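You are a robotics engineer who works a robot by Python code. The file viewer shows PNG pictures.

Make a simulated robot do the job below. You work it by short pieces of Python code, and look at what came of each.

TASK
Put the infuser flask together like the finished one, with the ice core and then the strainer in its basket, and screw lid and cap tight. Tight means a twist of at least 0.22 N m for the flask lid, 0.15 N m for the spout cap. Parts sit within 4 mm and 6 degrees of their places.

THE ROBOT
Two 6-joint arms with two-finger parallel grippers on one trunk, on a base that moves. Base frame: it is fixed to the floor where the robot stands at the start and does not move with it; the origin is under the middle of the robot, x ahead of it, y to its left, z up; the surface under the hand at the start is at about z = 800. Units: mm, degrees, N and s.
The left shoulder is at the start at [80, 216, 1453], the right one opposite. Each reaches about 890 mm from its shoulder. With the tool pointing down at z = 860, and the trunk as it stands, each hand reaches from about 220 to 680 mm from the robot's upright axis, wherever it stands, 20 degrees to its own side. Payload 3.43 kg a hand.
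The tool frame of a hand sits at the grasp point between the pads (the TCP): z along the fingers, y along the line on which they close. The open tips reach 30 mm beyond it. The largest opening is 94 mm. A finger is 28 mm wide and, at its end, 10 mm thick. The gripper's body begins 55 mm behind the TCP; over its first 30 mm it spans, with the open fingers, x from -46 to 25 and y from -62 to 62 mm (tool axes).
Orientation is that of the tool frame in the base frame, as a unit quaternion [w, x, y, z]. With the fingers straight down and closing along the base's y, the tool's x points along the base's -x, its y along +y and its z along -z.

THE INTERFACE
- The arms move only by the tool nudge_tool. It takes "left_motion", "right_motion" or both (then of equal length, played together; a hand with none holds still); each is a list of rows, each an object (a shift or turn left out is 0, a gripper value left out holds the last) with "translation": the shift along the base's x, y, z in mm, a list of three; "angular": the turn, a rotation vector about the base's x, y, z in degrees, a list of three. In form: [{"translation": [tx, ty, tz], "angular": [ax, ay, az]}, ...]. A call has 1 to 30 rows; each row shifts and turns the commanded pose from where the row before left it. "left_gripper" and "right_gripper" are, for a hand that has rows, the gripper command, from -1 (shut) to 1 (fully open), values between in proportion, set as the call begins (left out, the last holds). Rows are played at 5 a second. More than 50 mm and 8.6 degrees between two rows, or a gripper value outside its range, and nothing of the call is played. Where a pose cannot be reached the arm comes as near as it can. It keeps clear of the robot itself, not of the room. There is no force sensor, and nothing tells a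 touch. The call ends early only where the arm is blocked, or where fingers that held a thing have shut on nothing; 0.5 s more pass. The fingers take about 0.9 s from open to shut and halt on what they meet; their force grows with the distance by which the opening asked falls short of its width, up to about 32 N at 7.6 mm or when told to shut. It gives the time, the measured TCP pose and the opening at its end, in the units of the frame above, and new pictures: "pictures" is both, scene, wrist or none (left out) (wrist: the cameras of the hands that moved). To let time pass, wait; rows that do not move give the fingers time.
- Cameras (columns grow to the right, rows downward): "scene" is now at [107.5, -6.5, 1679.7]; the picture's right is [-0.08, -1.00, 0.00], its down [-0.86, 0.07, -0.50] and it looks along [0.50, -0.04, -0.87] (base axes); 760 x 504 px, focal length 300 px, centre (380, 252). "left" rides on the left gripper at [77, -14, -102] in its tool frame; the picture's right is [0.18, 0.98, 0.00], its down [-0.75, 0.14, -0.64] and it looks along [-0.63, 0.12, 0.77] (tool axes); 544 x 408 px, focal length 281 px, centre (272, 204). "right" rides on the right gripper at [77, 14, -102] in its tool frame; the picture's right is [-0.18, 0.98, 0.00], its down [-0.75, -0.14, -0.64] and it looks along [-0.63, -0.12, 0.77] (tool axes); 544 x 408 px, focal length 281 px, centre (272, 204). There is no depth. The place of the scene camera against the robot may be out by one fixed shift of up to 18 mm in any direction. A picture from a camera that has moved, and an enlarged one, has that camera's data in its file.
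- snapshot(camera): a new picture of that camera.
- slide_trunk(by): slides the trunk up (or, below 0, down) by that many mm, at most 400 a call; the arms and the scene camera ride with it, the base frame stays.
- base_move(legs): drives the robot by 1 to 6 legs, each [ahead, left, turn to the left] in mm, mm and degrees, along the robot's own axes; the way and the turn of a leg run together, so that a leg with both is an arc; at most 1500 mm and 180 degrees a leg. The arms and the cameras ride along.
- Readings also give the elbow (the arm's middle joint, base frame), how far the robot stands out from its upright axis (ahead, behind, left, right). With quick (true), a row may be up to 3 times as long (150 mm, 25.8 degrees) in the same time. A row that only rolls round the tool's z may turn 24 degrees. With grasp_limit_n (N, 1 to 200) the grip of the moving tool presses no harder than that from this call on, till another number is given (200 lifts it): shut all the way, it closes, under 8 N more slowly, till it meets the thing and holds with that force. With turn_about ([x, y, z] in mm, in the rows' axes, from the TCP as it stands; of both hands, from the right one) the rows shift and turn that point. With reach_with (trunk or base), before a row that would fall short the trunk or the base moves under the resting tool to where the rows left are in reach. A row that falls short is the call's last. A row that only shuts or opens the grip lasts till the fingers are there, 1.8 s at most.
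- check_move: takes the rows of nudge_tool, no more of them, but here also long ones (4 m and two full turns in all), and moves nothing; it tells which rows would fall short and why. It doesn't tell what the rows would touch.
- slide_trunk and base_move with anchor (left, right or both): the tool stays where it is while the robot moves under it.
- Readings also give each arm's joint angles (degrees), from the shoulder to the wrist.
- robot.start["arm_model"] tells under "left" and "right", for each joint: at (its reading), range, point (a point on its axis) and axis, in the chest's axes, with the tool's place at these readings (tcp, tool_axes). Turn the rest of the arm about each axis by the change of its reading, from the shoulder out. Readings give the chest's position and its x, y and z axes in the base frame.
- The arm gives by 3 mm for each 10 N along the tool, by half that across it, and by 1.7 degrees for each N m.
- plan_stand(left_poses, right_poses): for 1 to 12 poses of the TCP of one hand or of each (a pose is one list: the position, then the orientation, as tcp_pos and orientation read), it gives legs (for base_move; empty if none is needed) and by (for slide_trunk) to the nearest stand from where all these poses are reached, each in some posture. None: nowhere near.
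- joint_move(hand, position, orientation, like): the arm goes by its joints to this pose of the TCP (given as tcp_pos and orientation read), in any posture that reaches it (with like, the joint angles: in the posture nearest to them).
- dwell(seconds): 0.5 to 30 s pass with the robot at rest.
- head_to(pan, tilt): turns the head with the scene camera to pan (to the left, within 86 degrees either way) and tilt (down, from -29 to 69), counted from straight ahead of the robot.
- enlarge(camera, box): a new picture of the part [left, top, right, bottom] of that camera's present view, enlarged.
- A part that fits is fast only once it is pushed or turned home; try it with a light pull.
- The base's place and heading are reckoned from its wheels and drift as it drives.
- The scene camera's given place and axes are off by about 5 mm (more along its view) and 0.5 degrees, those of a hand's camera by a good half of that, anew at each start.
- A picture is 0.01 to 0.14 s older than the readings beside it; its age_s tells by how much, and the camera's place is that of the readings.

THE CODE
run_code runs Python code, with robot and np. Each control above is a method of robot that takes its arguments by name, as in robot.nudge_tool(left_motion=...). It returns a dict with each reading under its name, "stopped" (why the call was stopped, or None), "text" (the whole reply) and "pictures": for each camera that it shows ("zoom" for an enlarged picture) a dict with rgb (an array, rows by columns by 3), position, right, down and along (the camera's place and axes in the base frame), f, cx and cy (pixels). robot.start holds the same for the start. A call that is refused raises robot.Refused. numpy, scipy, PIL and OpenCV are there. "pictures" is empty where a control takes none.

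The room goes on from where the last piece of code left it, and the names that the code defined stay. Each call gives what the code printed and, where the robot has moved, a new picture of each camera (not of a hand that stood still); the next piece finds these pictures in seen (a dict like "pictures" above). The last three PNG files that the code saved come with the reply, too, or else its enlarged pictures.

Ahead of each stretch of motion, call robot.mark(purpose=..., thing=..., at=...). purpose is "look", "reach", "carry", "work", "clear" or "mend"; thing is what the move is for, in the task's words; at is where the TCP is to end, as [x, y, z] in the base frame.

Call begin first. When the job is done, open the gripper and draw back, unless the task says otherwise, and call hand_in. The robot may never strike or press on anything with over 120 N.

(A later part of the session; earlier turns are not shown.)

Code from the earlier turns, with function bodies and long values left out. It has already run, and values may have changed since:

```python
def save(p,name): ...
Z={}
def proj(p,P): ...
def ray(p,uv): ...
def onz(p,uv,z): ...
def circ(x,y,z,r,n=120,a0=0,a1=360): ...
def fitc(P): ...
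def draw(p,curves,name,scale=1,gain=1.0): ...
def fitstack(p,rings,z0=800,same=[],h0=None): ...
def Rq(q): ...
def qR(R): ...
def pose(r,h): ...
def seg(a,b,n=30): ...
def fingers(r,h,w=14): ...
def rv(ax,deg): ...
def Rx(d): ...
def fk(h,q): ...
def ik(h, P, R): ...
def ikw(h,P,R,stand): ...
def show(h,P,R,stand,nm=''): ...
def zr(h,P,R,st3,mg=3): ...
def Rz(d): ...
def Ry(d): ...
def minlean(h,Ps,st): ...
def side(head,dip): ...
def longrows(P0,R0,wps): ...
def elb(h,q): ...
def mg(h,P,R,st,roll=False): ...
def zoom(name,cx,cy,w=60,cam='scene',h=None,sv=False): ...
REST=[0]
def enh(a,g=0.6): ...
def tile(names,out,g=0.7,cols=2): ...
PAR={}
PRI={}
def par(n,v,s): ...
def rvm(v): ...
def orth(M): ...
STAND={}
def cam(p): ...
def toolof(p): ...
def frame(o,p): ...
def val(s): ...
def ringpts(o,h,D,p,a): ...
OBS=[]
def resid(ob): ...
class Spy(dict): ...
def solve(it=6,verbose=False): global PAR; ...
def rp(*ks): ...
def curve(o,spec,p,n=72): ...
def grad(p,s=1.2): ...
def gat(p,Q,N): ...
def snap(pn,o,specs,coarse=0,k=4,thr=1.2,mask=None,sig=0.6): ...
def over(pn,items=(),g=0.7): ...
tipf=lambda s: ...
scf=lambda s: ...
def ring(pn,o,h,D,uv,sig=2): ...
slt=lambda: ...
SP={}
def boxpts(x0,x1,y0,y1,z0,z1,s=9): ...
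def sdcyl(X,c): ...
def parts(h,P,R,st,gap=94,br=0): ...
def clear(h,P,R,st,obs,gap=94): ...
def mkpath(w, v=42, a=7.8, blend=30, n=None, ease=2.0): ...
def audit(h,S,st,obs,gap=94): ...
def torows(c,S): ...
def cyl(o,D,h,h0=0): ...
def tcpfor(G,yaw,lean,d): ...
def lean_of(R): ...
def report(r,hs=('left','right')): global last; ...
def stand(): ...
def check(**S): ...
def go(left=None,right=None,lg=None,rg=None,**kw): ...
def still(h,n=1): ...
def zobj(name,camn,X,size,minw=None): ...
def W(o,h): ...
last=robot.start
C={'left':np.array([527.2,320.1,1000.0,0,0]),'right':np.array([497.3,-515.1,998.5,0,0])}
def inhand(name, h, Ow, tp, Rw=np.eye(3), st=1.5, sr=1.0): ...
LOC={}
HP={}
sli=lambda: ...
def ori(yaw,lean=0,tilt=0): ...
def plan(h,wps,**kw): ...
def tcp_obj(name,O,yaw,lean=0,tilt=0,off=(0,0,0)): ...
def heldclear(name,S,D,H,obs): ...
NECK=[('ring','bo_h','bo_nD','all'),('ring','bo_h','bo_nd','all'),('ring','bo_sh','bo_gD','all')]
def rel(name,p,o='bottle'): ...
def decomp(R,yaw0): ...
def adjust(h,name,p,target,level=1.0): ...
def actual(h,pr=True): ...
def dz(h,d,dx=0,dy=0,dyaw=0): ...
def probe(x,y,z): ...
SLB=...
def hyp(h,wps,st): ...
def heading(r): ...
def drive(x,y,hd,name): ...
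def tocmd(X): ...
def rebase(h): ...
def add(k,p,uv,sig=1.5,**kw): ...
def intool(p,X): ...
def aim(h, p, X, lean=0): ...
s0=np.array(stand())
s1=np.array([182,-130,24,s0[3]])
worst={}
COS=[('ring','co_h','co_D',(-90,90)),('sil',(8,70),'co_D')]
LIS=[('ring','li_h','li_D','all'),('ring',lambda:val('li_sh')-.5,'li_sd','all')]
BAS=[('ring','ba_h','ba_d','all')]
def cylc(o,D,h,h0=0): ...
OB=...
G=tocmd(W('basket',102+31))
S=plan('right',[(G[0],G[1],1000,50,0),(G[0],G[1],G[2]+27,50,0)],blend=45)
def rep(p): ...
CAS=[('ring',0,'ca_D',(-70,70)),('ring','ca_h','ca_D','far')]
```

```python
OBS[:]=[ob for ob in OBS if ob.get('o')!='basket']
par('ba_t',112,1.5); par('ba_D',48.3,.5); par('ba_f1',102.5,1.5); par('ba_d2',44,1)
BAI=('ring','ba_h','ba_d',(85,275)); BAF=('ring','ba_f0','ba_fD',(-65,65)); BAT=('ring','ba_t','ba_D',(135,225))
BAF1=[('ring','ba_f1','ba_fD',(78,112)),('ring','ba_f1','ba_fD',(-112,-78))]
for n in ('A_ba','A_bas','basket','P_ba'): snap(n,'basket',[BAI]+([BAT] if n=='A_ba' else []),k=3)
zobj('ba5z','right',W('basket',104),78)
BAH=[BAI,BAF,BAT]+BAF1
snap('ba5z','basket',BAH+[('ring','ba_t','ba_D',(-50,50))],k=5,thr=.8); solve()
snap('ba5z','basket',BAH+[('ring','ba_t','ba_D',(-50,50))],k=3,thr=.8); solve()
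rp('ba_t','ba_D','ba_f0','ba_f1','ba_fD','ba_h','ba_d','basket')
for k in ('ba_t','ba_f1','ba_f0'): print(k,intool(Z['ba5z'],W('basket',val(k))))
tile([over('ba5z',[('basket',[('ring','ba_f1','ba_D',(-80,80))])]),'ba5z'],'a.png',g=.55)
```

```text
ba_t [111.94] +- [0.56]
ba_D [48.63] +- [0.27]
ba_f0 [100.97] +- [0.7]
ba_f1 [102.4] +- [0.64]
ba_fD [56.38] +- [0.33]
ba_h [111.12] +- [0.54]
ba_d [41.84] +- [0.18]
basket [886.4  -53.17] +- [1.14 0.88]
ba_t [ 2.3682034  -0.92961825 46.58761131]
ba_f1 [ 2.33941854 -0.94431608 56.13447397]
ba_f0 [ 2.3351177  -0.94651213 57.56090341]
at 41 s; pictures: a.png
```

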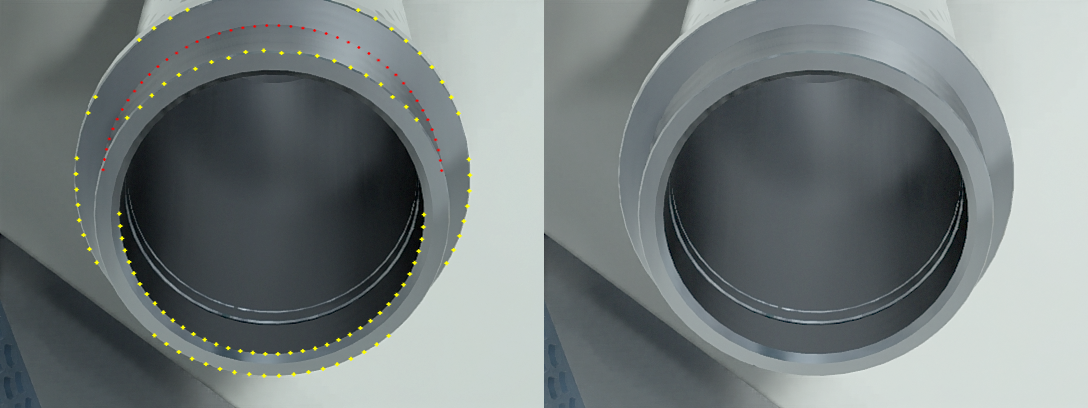

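```python
T=aim('right',Z['ba5z'],W('basket',val('ba_f1')+30.8)); print(T-C['right'])
go(right=plan('right',[T+[0,0,12,0,0,0],T],v=10,ease=1,blend=6)); actual('right')
zobj('ba6','right',W('basket',100),100)
snap('ba6','basket',BAH,coarse=14,k=3,thr=.8); solve(4); x=intool(Z['ba6'],W('basket',val('ba_f1'))); print(x)
if abs(x[0])<1.5 and abs(x[1])<1.2 and 30<x[2]<32.3:
    go(right=still('right'),rg=0); actual('right')
zobj('ba7','right',W('basket',80),130); HP[('right',REST[0])]=Z['ba7']
tile([over('ba6'),over('ba7',[('basket',BAH)])],'a.png')
```

```text
[ -0.98605744  -2.46110973 -25.32855253  -0.00026831   0.17164131  -0.09035244]
t 41.8 stopped None chest [181.4, -130.7, 1453.1] base [183.6, -129.6, 24.3]
  right cmd [883.9 -47.2 936.   50.    0.2  -0.1] meas-cmd [ 2.1 -1.3 -2. ] [-0.08 -0.08  0.16] gap 67.8 q [-0.5, 46.5, 0.0, 33.8, -0.2, -80.1, -25.5]
  dev mean [ 0.6 -1.1 -1. ] [-0.13 -0.12  0.17] | cam [-0.5 -1.4 -0.7] [-0.14 -0.19  0.23] fk [ 0.2 -0.5 -0.3] [-0.17 -0.09  0.13]
  res neck ring bottle bo_h bo_nd 1.51
[ 0.57919936  1.00100817 31.52911909]
t 42.9 stopped None chest [181.1, -130.7, 1453.1] base [183.6, -129.6, 24.3]
  right cmd [883.9 -47.2 936.   50.    0.2  -0.1] meas-cmd [ 1.3 -0.8 -1.3] [-0.28  0.08  0.05] gap 47.3 q [-0.6, 46.8, 0.0, 33.2, -0.3, -79.8, -25.5]
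  dev mean [ 0.1 -0.9 -0.9] [-0.24 -0.03  0.15] | cam [-1.4 -2.4 -1. ] [-0.19 -0.03  0.14] fk [ 0.4  0.5 -0.3] [-0.26 -0.14  0.25]
at 43 s; pictures: scene, right, a.png
```

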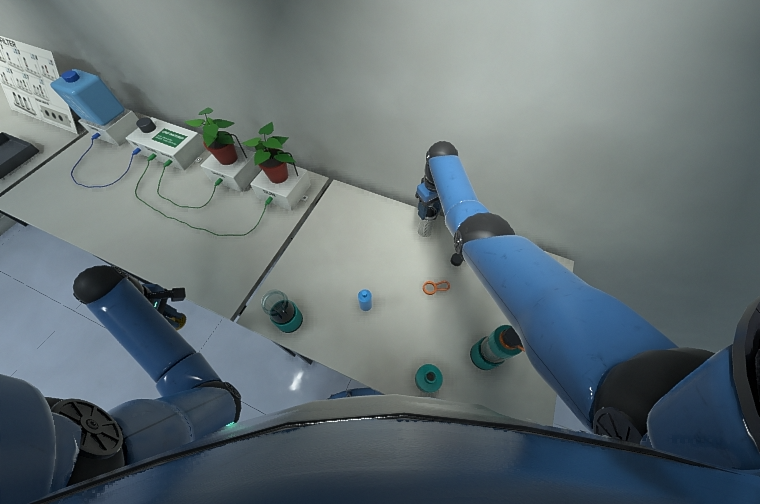

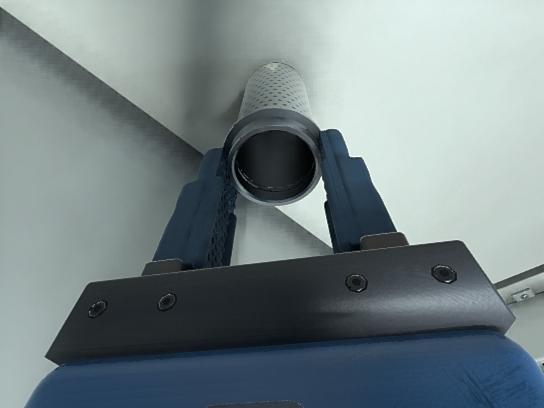

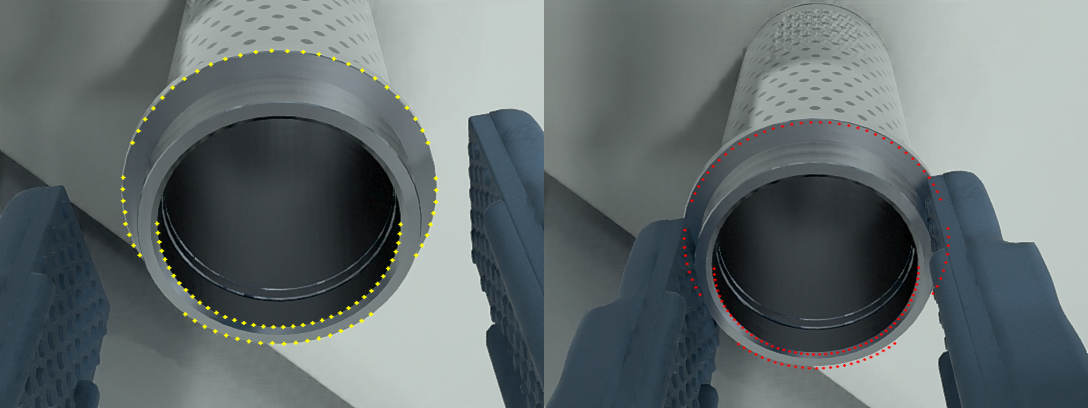

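```python
inhand('baA','right',W('basket',0),Z['ba7'],Rz(50),st=2,sr=.3)
par('ba_0',1.0,1.5); par('ba_bD',48.4,.3)
BAB=('ring','ba_0','ba_bD',(-60,60)); BAS_=('sil',(12,50),'ba_bD')
BAH2=[BAI,('ring','ba_f0','ba_fD',(-50,50)),BAT]
print(snap('ba7','baA',BAH2,coarse=6,k=3,thr=.8)); solve(4)
zobj('ba7b','right',W('basket',20),85); snap('ba7b','baA',[BAB,BAS_],k=6,thr=.8); solve(4); print(LOC['baA']()); rp('ba_0','ba_bD')
print(last['trunk travel left (down, up)'])
robot.mark(purpose='carry',thing='basket',at=[float(v) for v in tocmd(W('bottle2',202))])
z0=last['trunk travel left (down, up)'][1]
r=robot.slide_trunk(by=float(z0)); moved=z0-r['trunk travel left (down, up)'][1]
for h in C: C[h][2]+=moved
report(r); actual('right'); print(moved)
zobj('ba8b','right',frame('baA',Z['ba7'])[0]+[0,0,20+moved],85)
tile([over('ba7b',[('baA',[BAB,BAS_])]),over('ba8b',[('baA',[BAB,BAS_])])],'a.png')
```

```text
[-1. -3.]
  res neck ring bottle bo_h bo_nd 1.51
  res neck ring bottle bo_h bo_nd 1.51
(array([ -0.06521125,   0.76289895, 133.09627809]), array([[-0.99999476,  0.00320834, -0.00043121],
       [ 0.00321144,  0.99996761, -0.00738057],
       [ 0.00040752, -0.00738191, -0.99997267]]))
ba_0 [1.88] +- [1.08]
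ba_bD [48.8] +- [0.21]
[-784.0, 56.0]
t 44.2 stopped None chest [181.9, -130.7, 1508.6] base [183.6, -129.6, 24.3]
  left cmd [ 316.2  470.6 1006.   111.1    0.     0. ] meas-cmd [ 2.4  0.6 -1.2] [-0.1  -0.35 -0.04] gap 13.5 q [44.0, 7.9, 0.0, 98.7, 0.3, -106.5, 42.9]
  right cmd [883.9 -47.2 992.   50.    0.2  -0.1] meas-cmd [ 2.2 -1.  -2.8] [-0.14 -0.23  0.16] gap 47.3 q [-0.5, 46.6, 0.0, 33.4, -0.2, -79.8, -25.5]
  dev mean [ 0.7 -1.4 -2.5] [-0.18 -0.14  0.15] | cam [-0.5 -2.6 -2.4] [-0.21 -0.12  0.17] fk [ 0.5 -0.7 -2.1] [-0.19 -0.07  0.13]
56.0
at 44 s; pictures: scene, right, left, a.png
```

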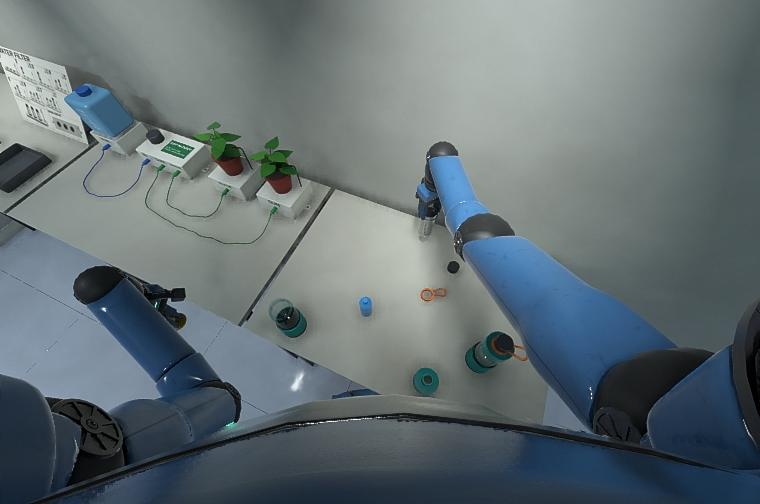

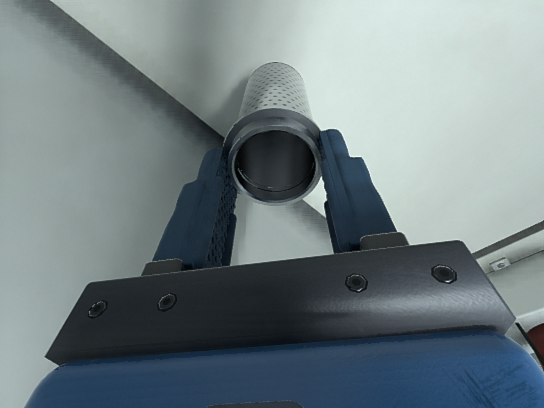

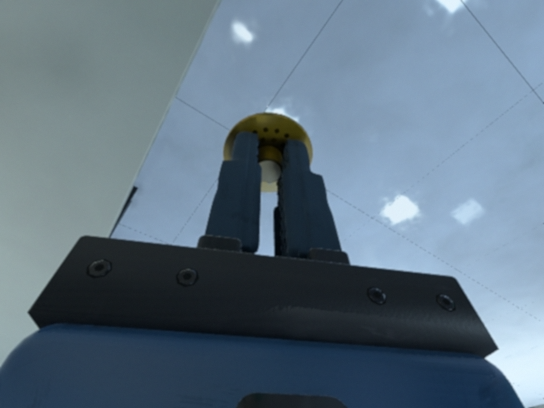

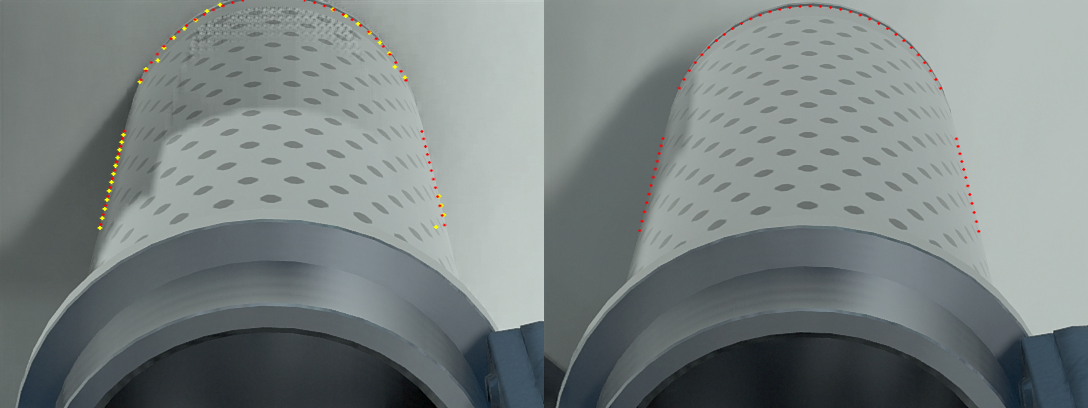

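```python
OB.pop('basket')
T=tcp_obj('baA',tocmd(W('bottle2',180)),80,0,0,off=np.array([0,-1,-2.]))
S=plan('right',[(700,140,1112,68,0),T+[0,0,4,0,0,0],T],blend=[120,4]); audit('right',S,stand(),OB,48); heldclear('baA',S,49,100,OB); check(right=np.vstack([S,T-[0,0,115,0,0,0]]))
go(right=S); actual('right')
zobj('ba9','right',W('bottle2',172),110); HP[('right',REST[0])]=Z['ba9']; zobj('ba9s','scene',W('bottle2',140),300); zobj('ba9t','right',W('bottle2',285),90)
tile([over('ba9',[('baA',[BAB,BAS_]),('bottle2',NECK[:2])]),'ba9',over('ba9s',[('bottle2',SLB+NECK[:1]),('baA',[BAB,BAS_])]),over('ba9t',[('baA',BAH2)])],'a.png')
```

```text
right rows 16 joint margin 1.0 at 13 {} q end [ -55.   35.    0.   77.   -0. -112.   -0.]
  held clear {'bottle': 12, 'bbase': 109, 'core': 119, 'lid': 372, 'spout': 381, 'fin': 375, 'finloop': 430, 'cap': 117}
every row is in reach
t 47.7 stopped None chest [181.7, -131.5, 1509.3] base [183.6, -129.6, 24.3]
  right cmd [ 441.9  243.6 1116.4   80.     0.     0. ] meas-cmd [ 1.4 -1.7 -2.4] [-0.18 -0.15  0.02] gap 47.3 q [-55.4, 35.2, 0.0, 77.0, -0.3, -112.3, -0.6]
  dev mean [ 0.7 -2.1 -2. ] [-0.17 -0.25 -0.03] | cam [-0.6 -2.4 -2.5] [-0.19 -0.33 -0.08] fk [ 1.2 -2.1 -1. ] [-0.15 -0.27 -0.02]
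at 48 s; pictures: scene, right, a.png
```

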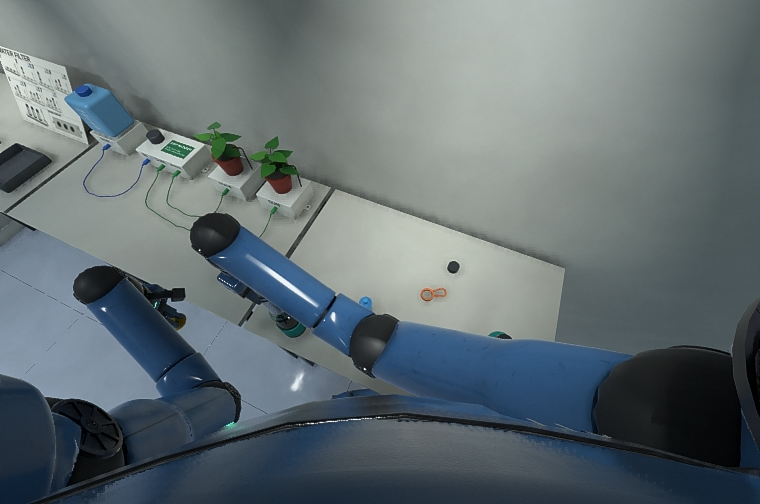

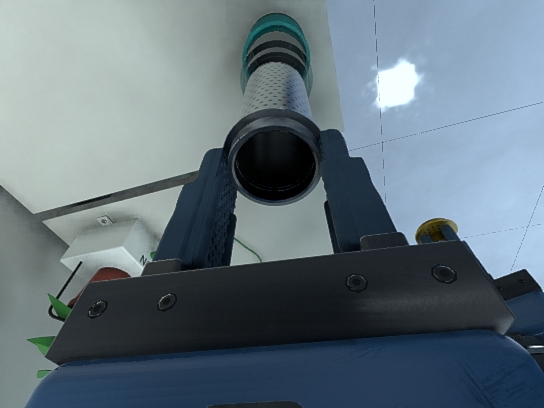

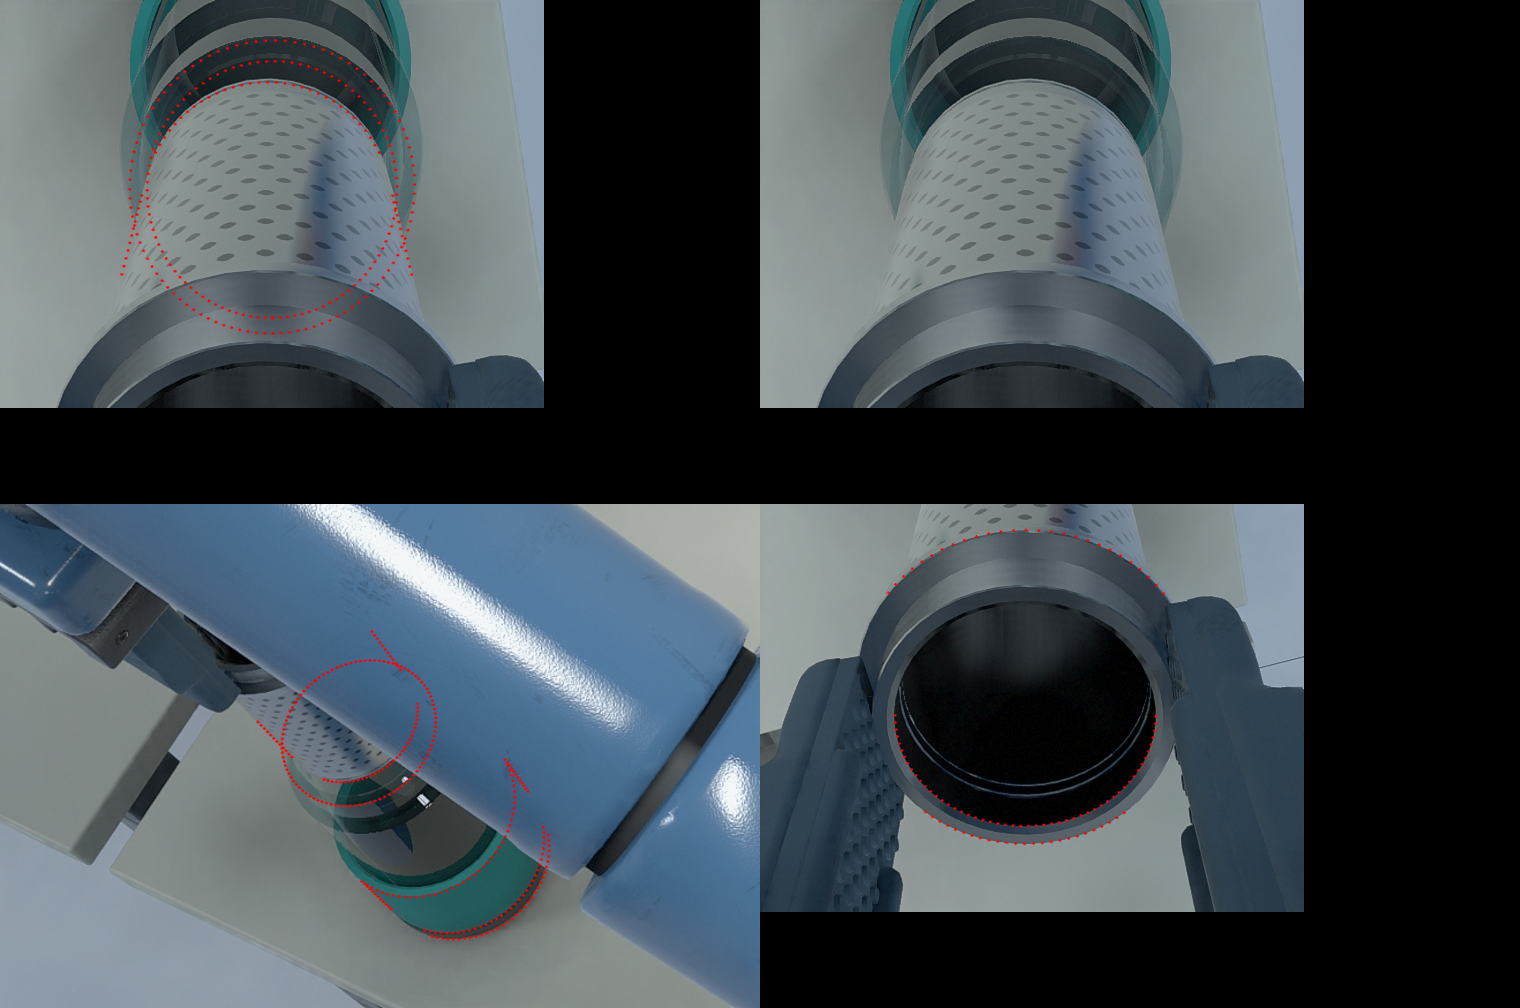

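```python
zobj('ba9u','right',W('bottle2',110),125)
slT=lambda:val('sl_b')+val('sl_h')
SLT=[('ring',slT,'sl_D',(-105,105)),('ring','sl_b','sl_D',(-50,50))]
OBS[:]=[ob for ob in OBS if ob.get('pn')!='ba7b']
PRI['baA']=(PRI['baA'][0],np.array([2,2,2,.8,.8]))
print(snap('ba9u','bottle2',SLT+[('ring','bo_sh','bo_gD',(82,112)),('ring','bo_sh','bo_gD',(-112,-82))],coarse=6,k=3,thr=.8))
snap('ba9','baA',[('ring','ba_0','ba_bD',(-70,70))],coarse=4,k=3); snap('ba9t','baA',BAH2,k=3)
print(snap('ba9s','bottle2',[('ring',slT,'sl_D',(-100,30)),('ring','sl_b','sl_D',(-60,30))],coarse=4,k=2.5), snap('ba9s','baA',[('ring','ba_0','ba_bD',(-55,5))],coarse=3,k=2))
solve(); rel('baA',Z['ba9'],'bottle2'); rp('ba_0','ba_bD','baA','bo_sh','bo_gD','bo_nd','c_right')
zobj('ba9v','scene',W('bottle2',170),130)
tile([over('ba9u',[('bottle2',NECK[:2])]),over('ba9',[('bottle2',NECK[:2])]),over('ba9s'),over('ba9v',[('bottle2',NECK[:2]),('baA',[BAB])])],'a.png')
```

```text
[-1. -2.]
[-1. -1.] [ 2. -3.]
baA origin - axis [  0.55  -1.02 180.48] tilt xy deg [0.38 0.48]
ba_0 [1.01] +- [1.01]
ba_bD [48.36] +- [0.26]
baA [-1.61  0.58  0.32  0.36  0.4 ] +- [0.51 0.18 0.81 0.09 0.22]
bo_sh [146.08] +- [1.04]
bo_gD [66.18] +- [0.23]
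bo_nd [51.01] +- [0.37]
c_right [-0.94 -1.54  0.26  0.06 -0.12 -0.2  -0.  ] +- [0.15 0.42 0.67 0.08 0.06 0.05 0.02]
at 48 s; pictures: a.png
```

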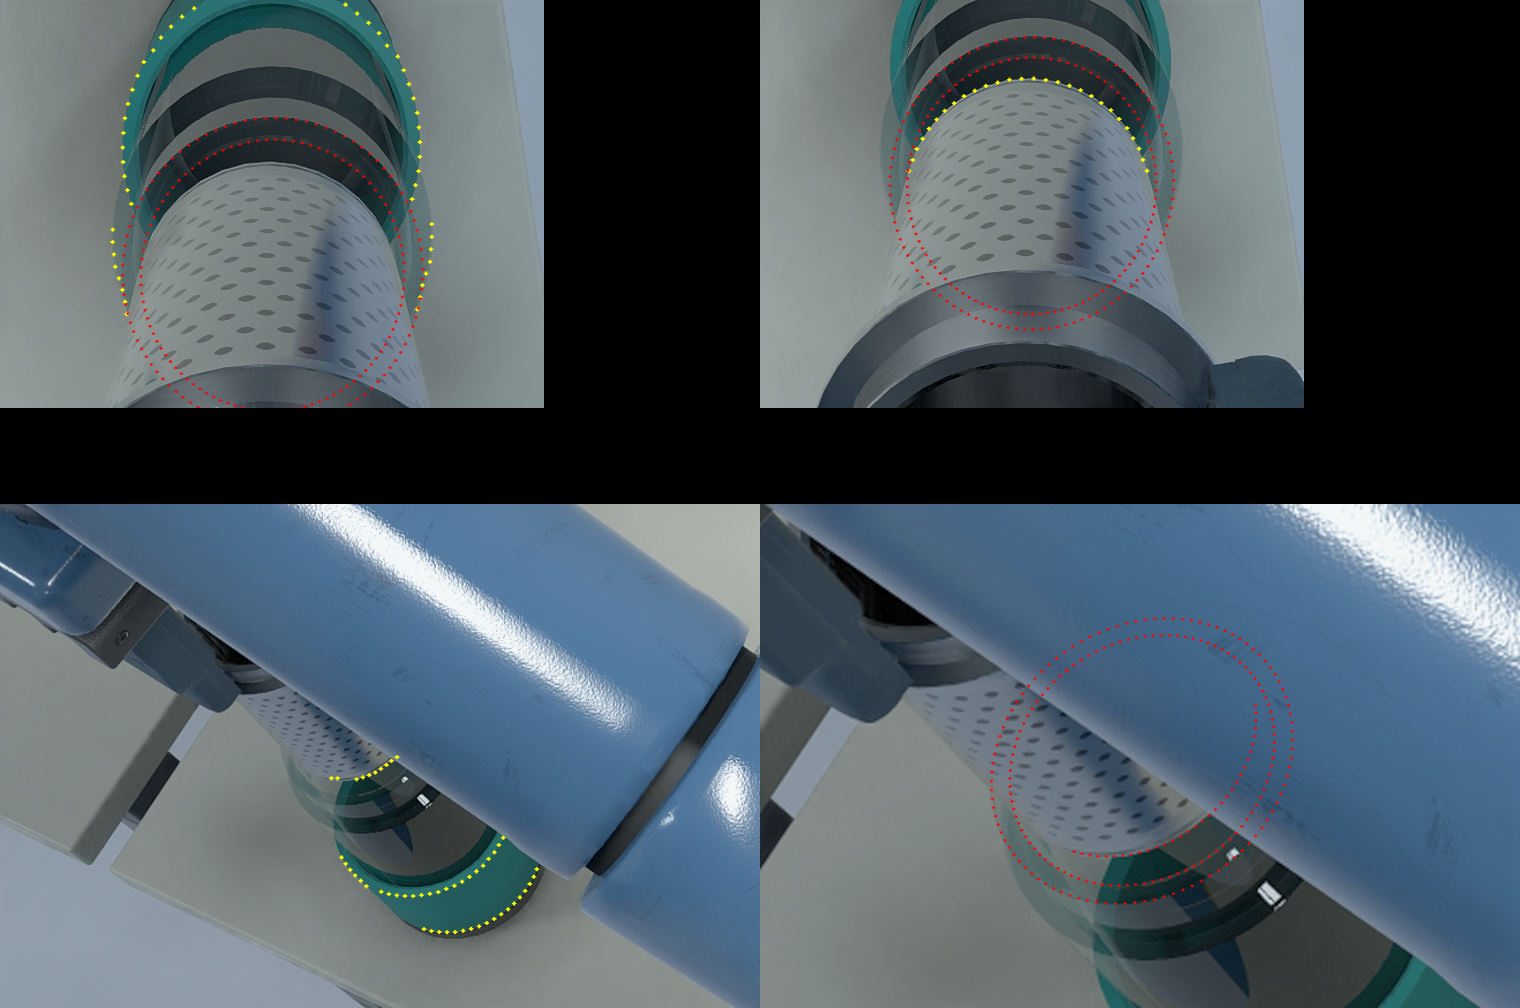

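```python
T=adjust('right','baA',Z['ba9'],W('bottle2',171.5)); print(T-C['right'])
go(right=plan('right',[T],n=3,ease=1)); actual('right')
NKN=('ring','bo_h','bo_nD',(-55,55)); SHS=[('ring','bo_sh','bo_gD',(82,112)),('ring','bo_sh','bo_gD',(-112,-82))]
snap('ba9u','bottle2',SLT+SHS+[NKN],k=3,thr=.8)
zobj('ba10','right',W('bottle2',130),115); HP[('right',REST[0])]=Z['ba10']
print(snap('ba10','bottle2',SLT+SHS+[NKN],coarse=12,k=3,thr=.8),snap('ba10','baA',[('ring','ba_0','ba_bD',(-70,70))],k=3))
solve(4); d,t=rel('baA',Z['ba10'],'bottle2')
tile([over('ba10',[('bottle2',NECK[1:2])]),'ba10'],'a.png')
if np.hypot(*d[:2])<1.3:
    go(right=np.array([dz('right',-1,-d[0],-d[1]),dz('right',-4,-d[0],-d[1]),dz('right',-8,-d[0],-d[1])])); actual('right')
    zobj('ba11','right',W('bottle2',130),115); HP[('right',REST[0])]=Z['ba11']
    print(snap('ba11','bottle2',SLT+SHS+[NKN],coarse=12,k=3,thr=.8)); solve(4); d,t=rel('baA',Z['ba11'],'bottle2')
    tile([over('ba10',[('bottle2',NECK[1:2])]),'ba10',over('ba11',[('baA',[BAB])]),'ba11'],'a.png')
```

```text
[-1.42875965 -0.0851857  -8.98209804 -0.00134397  0.53536574 -0.28766584]
t 48.6 stopped None chest [182.0, -131.8, 1509.3] base [183.6, -129.6, 24.3]
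  right cmd [ 440.4  243.6 1107.5   80.     0.5   -0.3] meas-cmd [ 1.7 -0.9 -3.5] [ 0.13 -0.16 -0.14] gap 47.3 q [-55.6, 34.4, 0.0, 76.6, -0.5, -110.4, -0.4]
  dev mean [ 1.  -1.8 -2.8] [ 0.07 -0.17 -0.08] | cam [-0.5 -2.8 -3.1] [ 0.04 -0.15 -0.  ] fk [ 1.8 -1.7 -1.8] [ 0.03 -0.2  -0.08]
[ 0. -8.] [0. 0.]
  res neck ring bottle bo_h bo_nd 1.58
baA origin - axis [ -0.04   1.08 170.92] tilt xy deg [ 0.12 -0.25]
t 49.5 stopped None chest [181.8, -131.5, 1509.3] base [183.6, -129.6, 24.3]
  right cmd [ 440.5  242.5 1099.5   80.     0.5   -0.3] meas-cmd [ 1.  -0.7 -2.3] [ 0.13 -0.16 -0.14] gap 47.3 q [-55.6, 34.0, 0.0, 76.0, -0.5, -109.4, -0.4]
  dev mean [ 0.8 -1.3 -1.9] [ 0.05 -0.17 -0.09] | cam [-0.2 -2.2 -2.6] [-0.01 -0.15 -0.04] fk [ 1.5 -1.  -0.9] [ 0.02 -0.2  -0.08]
[-2. -6.]
  res neck ring bottle bo_h bo_nd 1.56
baA origin - axis [ -0.1    0.7  163.05] tilt xy deg [ 0.1  -0.21]
at 50 s; pictures: scene, right, a.png
```

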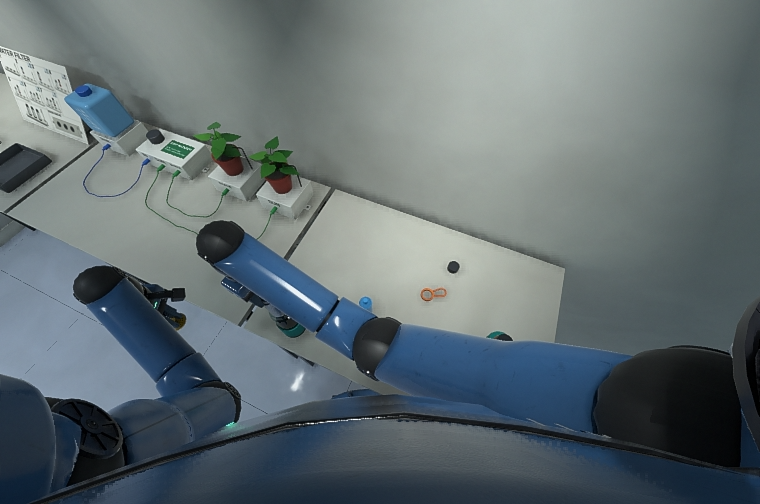

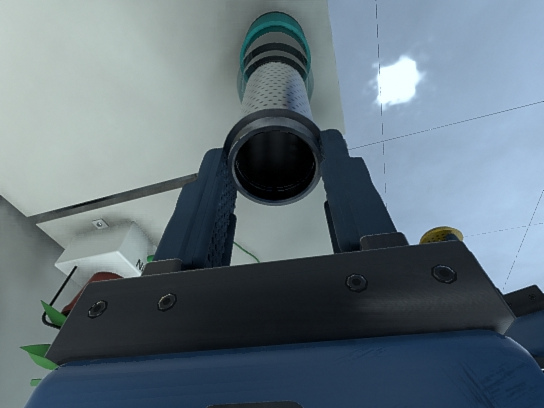

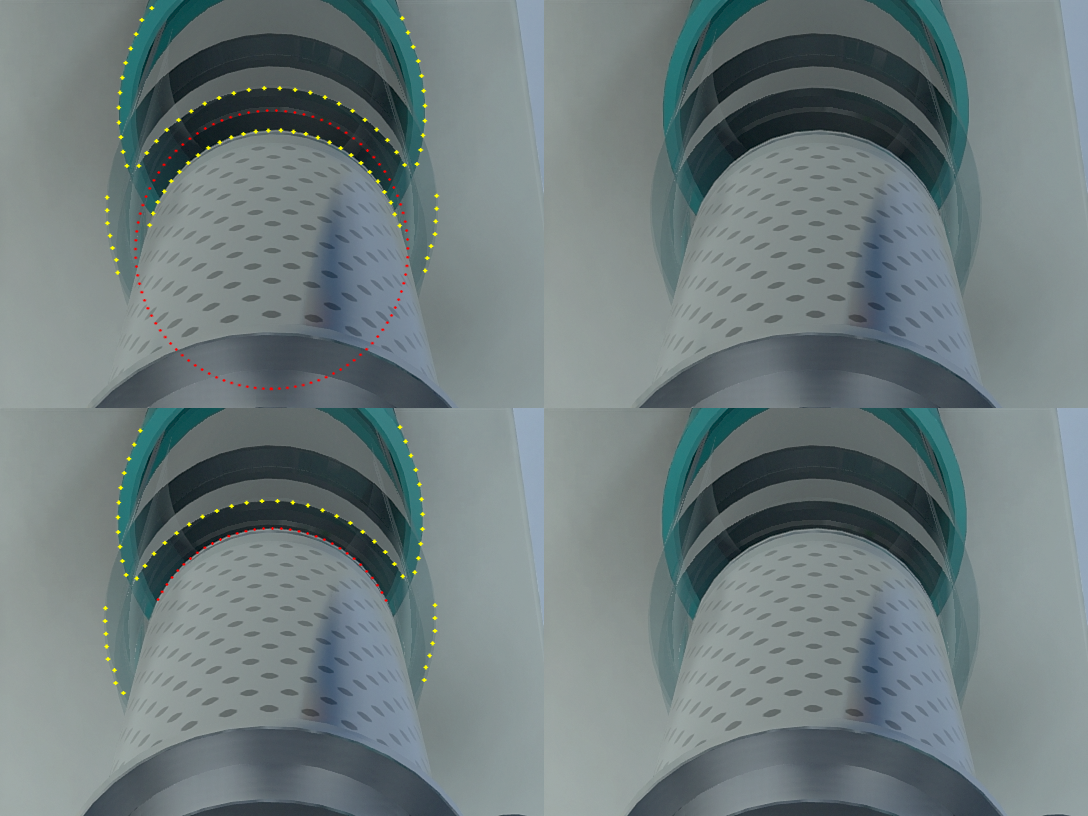

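```python
go(right=plan('right',[dz('right',-90,0,-.4)],v=18,ease=2)); d0,_=actual('right')
zobj('ba12','right',W('bottle2',135),150); HP[('right',REST[0])]=Z['ba12']
print(snap('ba12','bottle2',[('ring',slT,'sl_D',(-70,70)),SLT[1]],coarse=12,k=3,thr=.8)); solve(4); d,t=rel('baA',Z['ba12'],'bottle2')
if d[2]<75:
    robot.mark(purpose='work',thing='basket',at=[float(v) for v in dz('right',-5)[:3]])
    go(right=np.array([dz('right',-3),dz('right',-5.5),dz('right',-7.5)])); actual('right')
zobj('ba13','right',W('bottle2',135),150); HP[('right',REST[0])]=Z['ba13']
print(snap('ba13','bottle2',[('ring',slT,'sl_D',(-70,70)),SLT[1]],coarse=12,k=3,thr=.8)); solve(4); d,t=rel('baA',Z['ba13'],'bottle2')
zobj('ba13l','left',W('bottle2',160),150) if (W('bottle2',160)-C['left'][:3])@cam(dict(seen['left'],cam='left',rest=-1))['along']>1e9 else None
tile([over('ba12',[('baA',BAH2),('bottle2',SHS)]),over('ba13',[('baA',BAH2),('bottle2',SHS)])],'a.png')
```

```text
t 51.6 stopped None chest [181.8, -131.6, 1509.3] base [183.6, -129.6, 24.3]
  right cmd [ 440.5  242.1 1009.5   80.     0.5   -0.3] meas-cmd [ 0.  -1.6 -1.9] [ 0.04 -0.24 -0.14] gap 47.3 q [-55.7, 32.0, 0.0, 63.1, -0.5, -94.5, -0.3]
  dev mean [-0.2 -2.3 -1.8] [ 0.03 -0.26 -0.08] | cam [-1.  -3.6 -2.4] [ 0.01 -0.31 -0.14] fk [ 0.4 -1.8 -1.3] [ 0.03 -0.23  0.05]
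[-7.  9.]
  res neck ring bottle bo_h bo_nd 1.58
baA origin - axis [-3.09 -3.23 72.86] tilt xy deg [ 0.01 -0.18]
t 52.4 stopped None chest [179.9, -132.6, 1509.4] base [183.6, -129.7, 24.3]
  right cmd [ 440.5  242.1 1002.    80.     0.5   -0.3] meas-cmd [ 0.5 -0.8  3.1] [ 0.11 -0.33  0.02] gap 47.3 q [-55.7, 32.3, 0.0, 62.0, -0.6, -93.7, -0.2]
  dev mean [-0.6 -1.5  3.2] [ 0.09 -0.3   0.02] | cam [-1.8 -2.5  3.1] [ 0.11 -0.21  0.08] fk [-0.7 -1.2  3.4] [ 0.05 -0.36 -0.05]
[-2.  8.]
  res neck ring bottle bo_h bo_nd 1.59
baA origin - axis [-3.09 -2.33 70.92] tilt xy deg [ 0.1  -0.27]
at 52 s; pictures: scene, right, a.png
```

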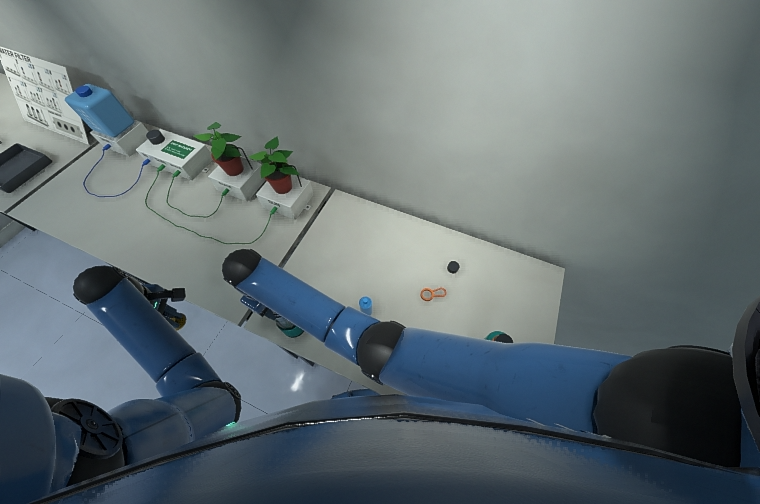

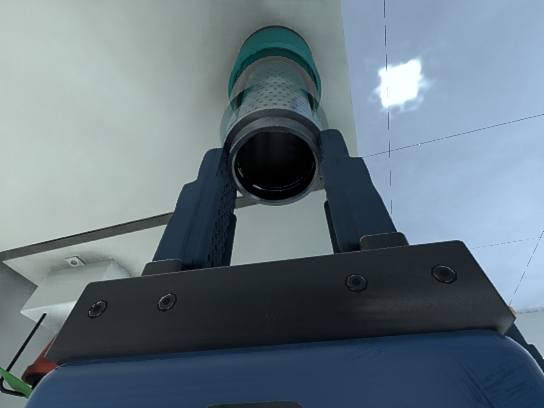

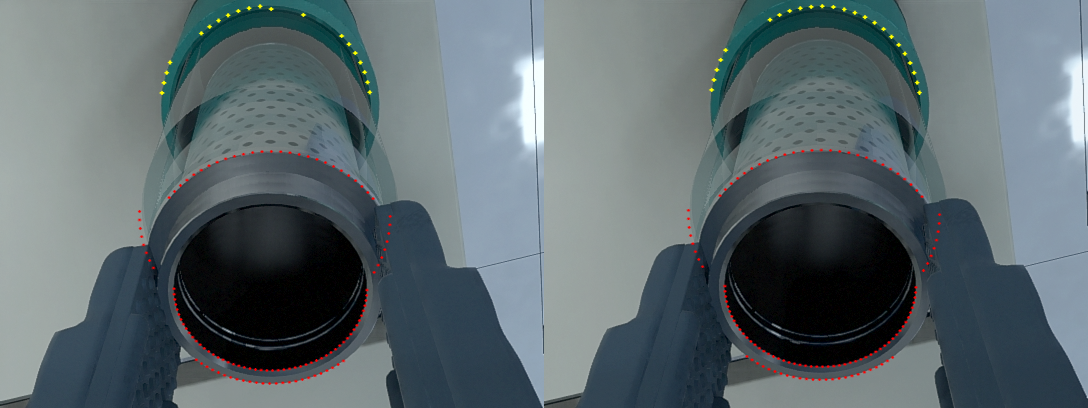

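```python
OBS[:]=[ob for ob in OBS if ob.get('pn') not in('ba12','ba13')]; solve(4)
zobj('ba14','right',W('bottle2',95),150)
SLT2=[('ring',slT,'sl_D',(-75,75)),('ring',lambda:slT()-.6,'sl_d',(-60,60)),SLT[1]]
print(snap('ba14','bottle2',[SLT2[0],SLT2[2],('ring','bo_sh','bo_gD',(-75,75))],coarse=7,k=3,thr=.8)); solve(4); rel('baA',Z['ba14'],'bottle2')
par('fi_bb',70,6); par('fi_sb',12,3)
ring('finR','fin','fi_bb','ba_bD',[(540,101),(480,111),(420,152),(378,200),(360,250),(370,290)],2); ring('fin','fin','fi_bb','ba_bD',[(262,315),(285,342),(325,357),(360,352)],2); ring('A_fin','fin','fi_bb','ba_bD',[(320,340),(345,359),(380,367),(410,360)],2)
OBS[:]=[ob for ob in OBS if not(ob.get('o')=='fin' and ob.get('D') in('sl_D','bo_D'))]
fT=lambda:val('fi_sb')+val('sl_h')
for n in ('fin','A_fin','finR'):
    keep=[ob for ob in OBS if ob.get('pn')==n]
    snap(n,'fin',[('ring','bo_0','bo_D',(-55,55)),('ring','fi_sb','sl_D',(-55,55)),('ring',fT,'sl_D',(-70,70))],coarse=3,k=3); OBS.extend(keep)
solve(); rp('fi_bb','ba_0','fi_sb','sl_b','fi_lh','fi_ch','bo_h'); rel('baA',Z['ba14'],'bottle2')
tile([over('ba14',[('baA',[BAB]),('bottle2',[NKN])]),over('finR',[('fin',[('ring','fi_bb','ba_bD','near')])]),over('fin',[('fin',[('ring','fi_bb','ba_bD','near')])]),over('A_fin',[('fin',[('ring','fi_bb','ba_bD','near')])])],'a.png')
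```

```text
res neck ring bottle bo_h bo_nd 1.56
[ 2. -2.]
  res neck ring bottle bo_h bo_nd 1.65
baA origin - axis [-0.59  0.29 69.9 ] tilt xy deg [-0.1  -0.49]
  res fin ring fin fi_lh li_D 1.57
fi_bb [71.71] +- [0.58]
ba_0 [0.93] +- [0.85]
fi_sb [11.65] +- [0.44]
sl_b [12.57] +- [0.48]
fi_lh [188.71] +- [0.76]
fi_ch [222.46] +- [0.82]
bo_h [168.35] +- [0.49]
baA origin - axis [-0.57  0.34 69.85] tilt xy deg [-0.1  -0.51]
at 52 s; pictures: a.png
```

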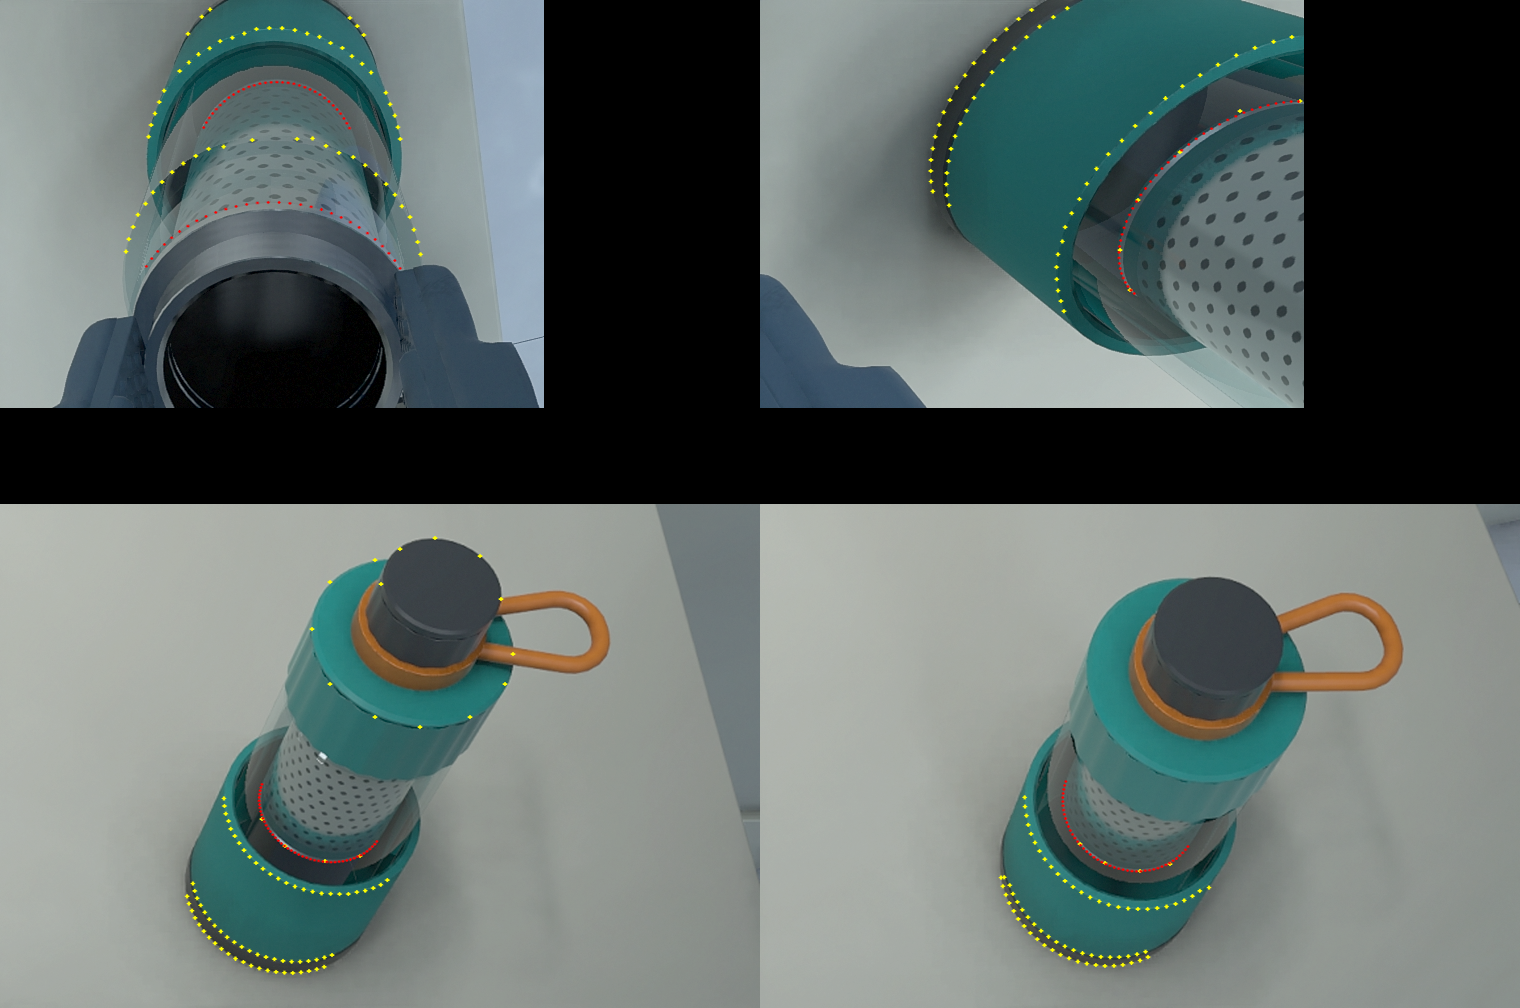

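```python
robot.mark(purpose='clear',thing='basket',at=[float(v) for v in dz('right',30)[:3]])
go(right=np.array([dz('right',2.5),dz('right',4),dz('right',4.5)]),rg=64)
OB['bottle']=cylc('bottle2',67,148); OB['neck']=cylc('bottle2',58,171); OB['collar']=cylc('bottle2',49,183)
G=tocmd(W('core',100+23))+[0,1,2]
S=plan('right',[dz('right',38),(G[0]-10,G[1]+16,1000,62,0.2),(G[0],G[1],G[2]+22,60,0.2)],blend=[25,50]); audit('right',S,stand(),OB,64); check(right=S)
if last['right_finger_gap']>60:
    robot.mark(purpose='reach',thing='ice core',at=[float(v) for v in G])
    go(right=S); actual('right')
    zobj('co5','right',W('core',70),110); HP[('right',REST[0])]=Z['co5']; zobj('b15s','scene',W('bottle2',100),280)
    COH=[('ring','co_h','co_D',(-125,125)),('sil',(8,70),'co_D'),('ring','co_0','co_D',(-55,55))]; KNB=('ring','co_kh','co_kD','all')
    print(snap('co5','core',COH,coarse=20,k=3)); solve(4); print(intool(Z['co5'],W('core',val('co_kh'))))
    tile([over('co5',[('core',[KNB])]),'co5',over('b15s',[('bottle2',SLB)])],'a.png')
```

```text
t 53.3 stopped None chest [182.0, -131.5, 1508.7] base [183.7, -129.6, 24.3]
  right cmd [ 440.5  242.1 1006.5   80.     0.5   -0.3] meas-cmd [ 0.7 -1.3 -1. ] [0.07 0.08 0.02] gap 64.4 q [-55.6, 32.2, 0.0, 62.3, -0.2, -94.0, -0.4]
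right rows 9 joint margin -46.5 at 4 {'bottle': (41, 'fing', 1), 'core': (20, 'fing', 9), 'neck': (18, 'fing', 1), 'collar': (9, 'fing', 1)} q end [-33.   8.   0.  88.   0. -96.  -2.]
every row is in reach
t 55.6 stopped None chest [182.2, -131.0, 1508.8] base [183.6, -129.6, 24.3]
  right cmd [561.8  49.1 948.2  60.    0.2   0. ] meas-cmd [-1.4 -0.9 -2.3] [-0.07  0.16 -0.1 ] gap 64.4 q [-33.5, 8.1, 0.0, 87.9, 0.0, -95.9, -2.3]
  dev mean [-1.3 -1.3 -2.3] [-0.08  0.07 -0.08] | cam [-2.1 -2.7 -3.2] [-0.08  0.03 -0.03] fk [-0.3 -0.3 -1.4] [-0.1   0.03 -0.11]
[-6. -5.]
  res neck ring bottle bo_h bo_nd 1.56
  res fin ring fin fi_lh li_D 1.56
[-0.00051655 -1.95164164 45.94587278]
at 56 s; pictures: scene, right, a.png
```

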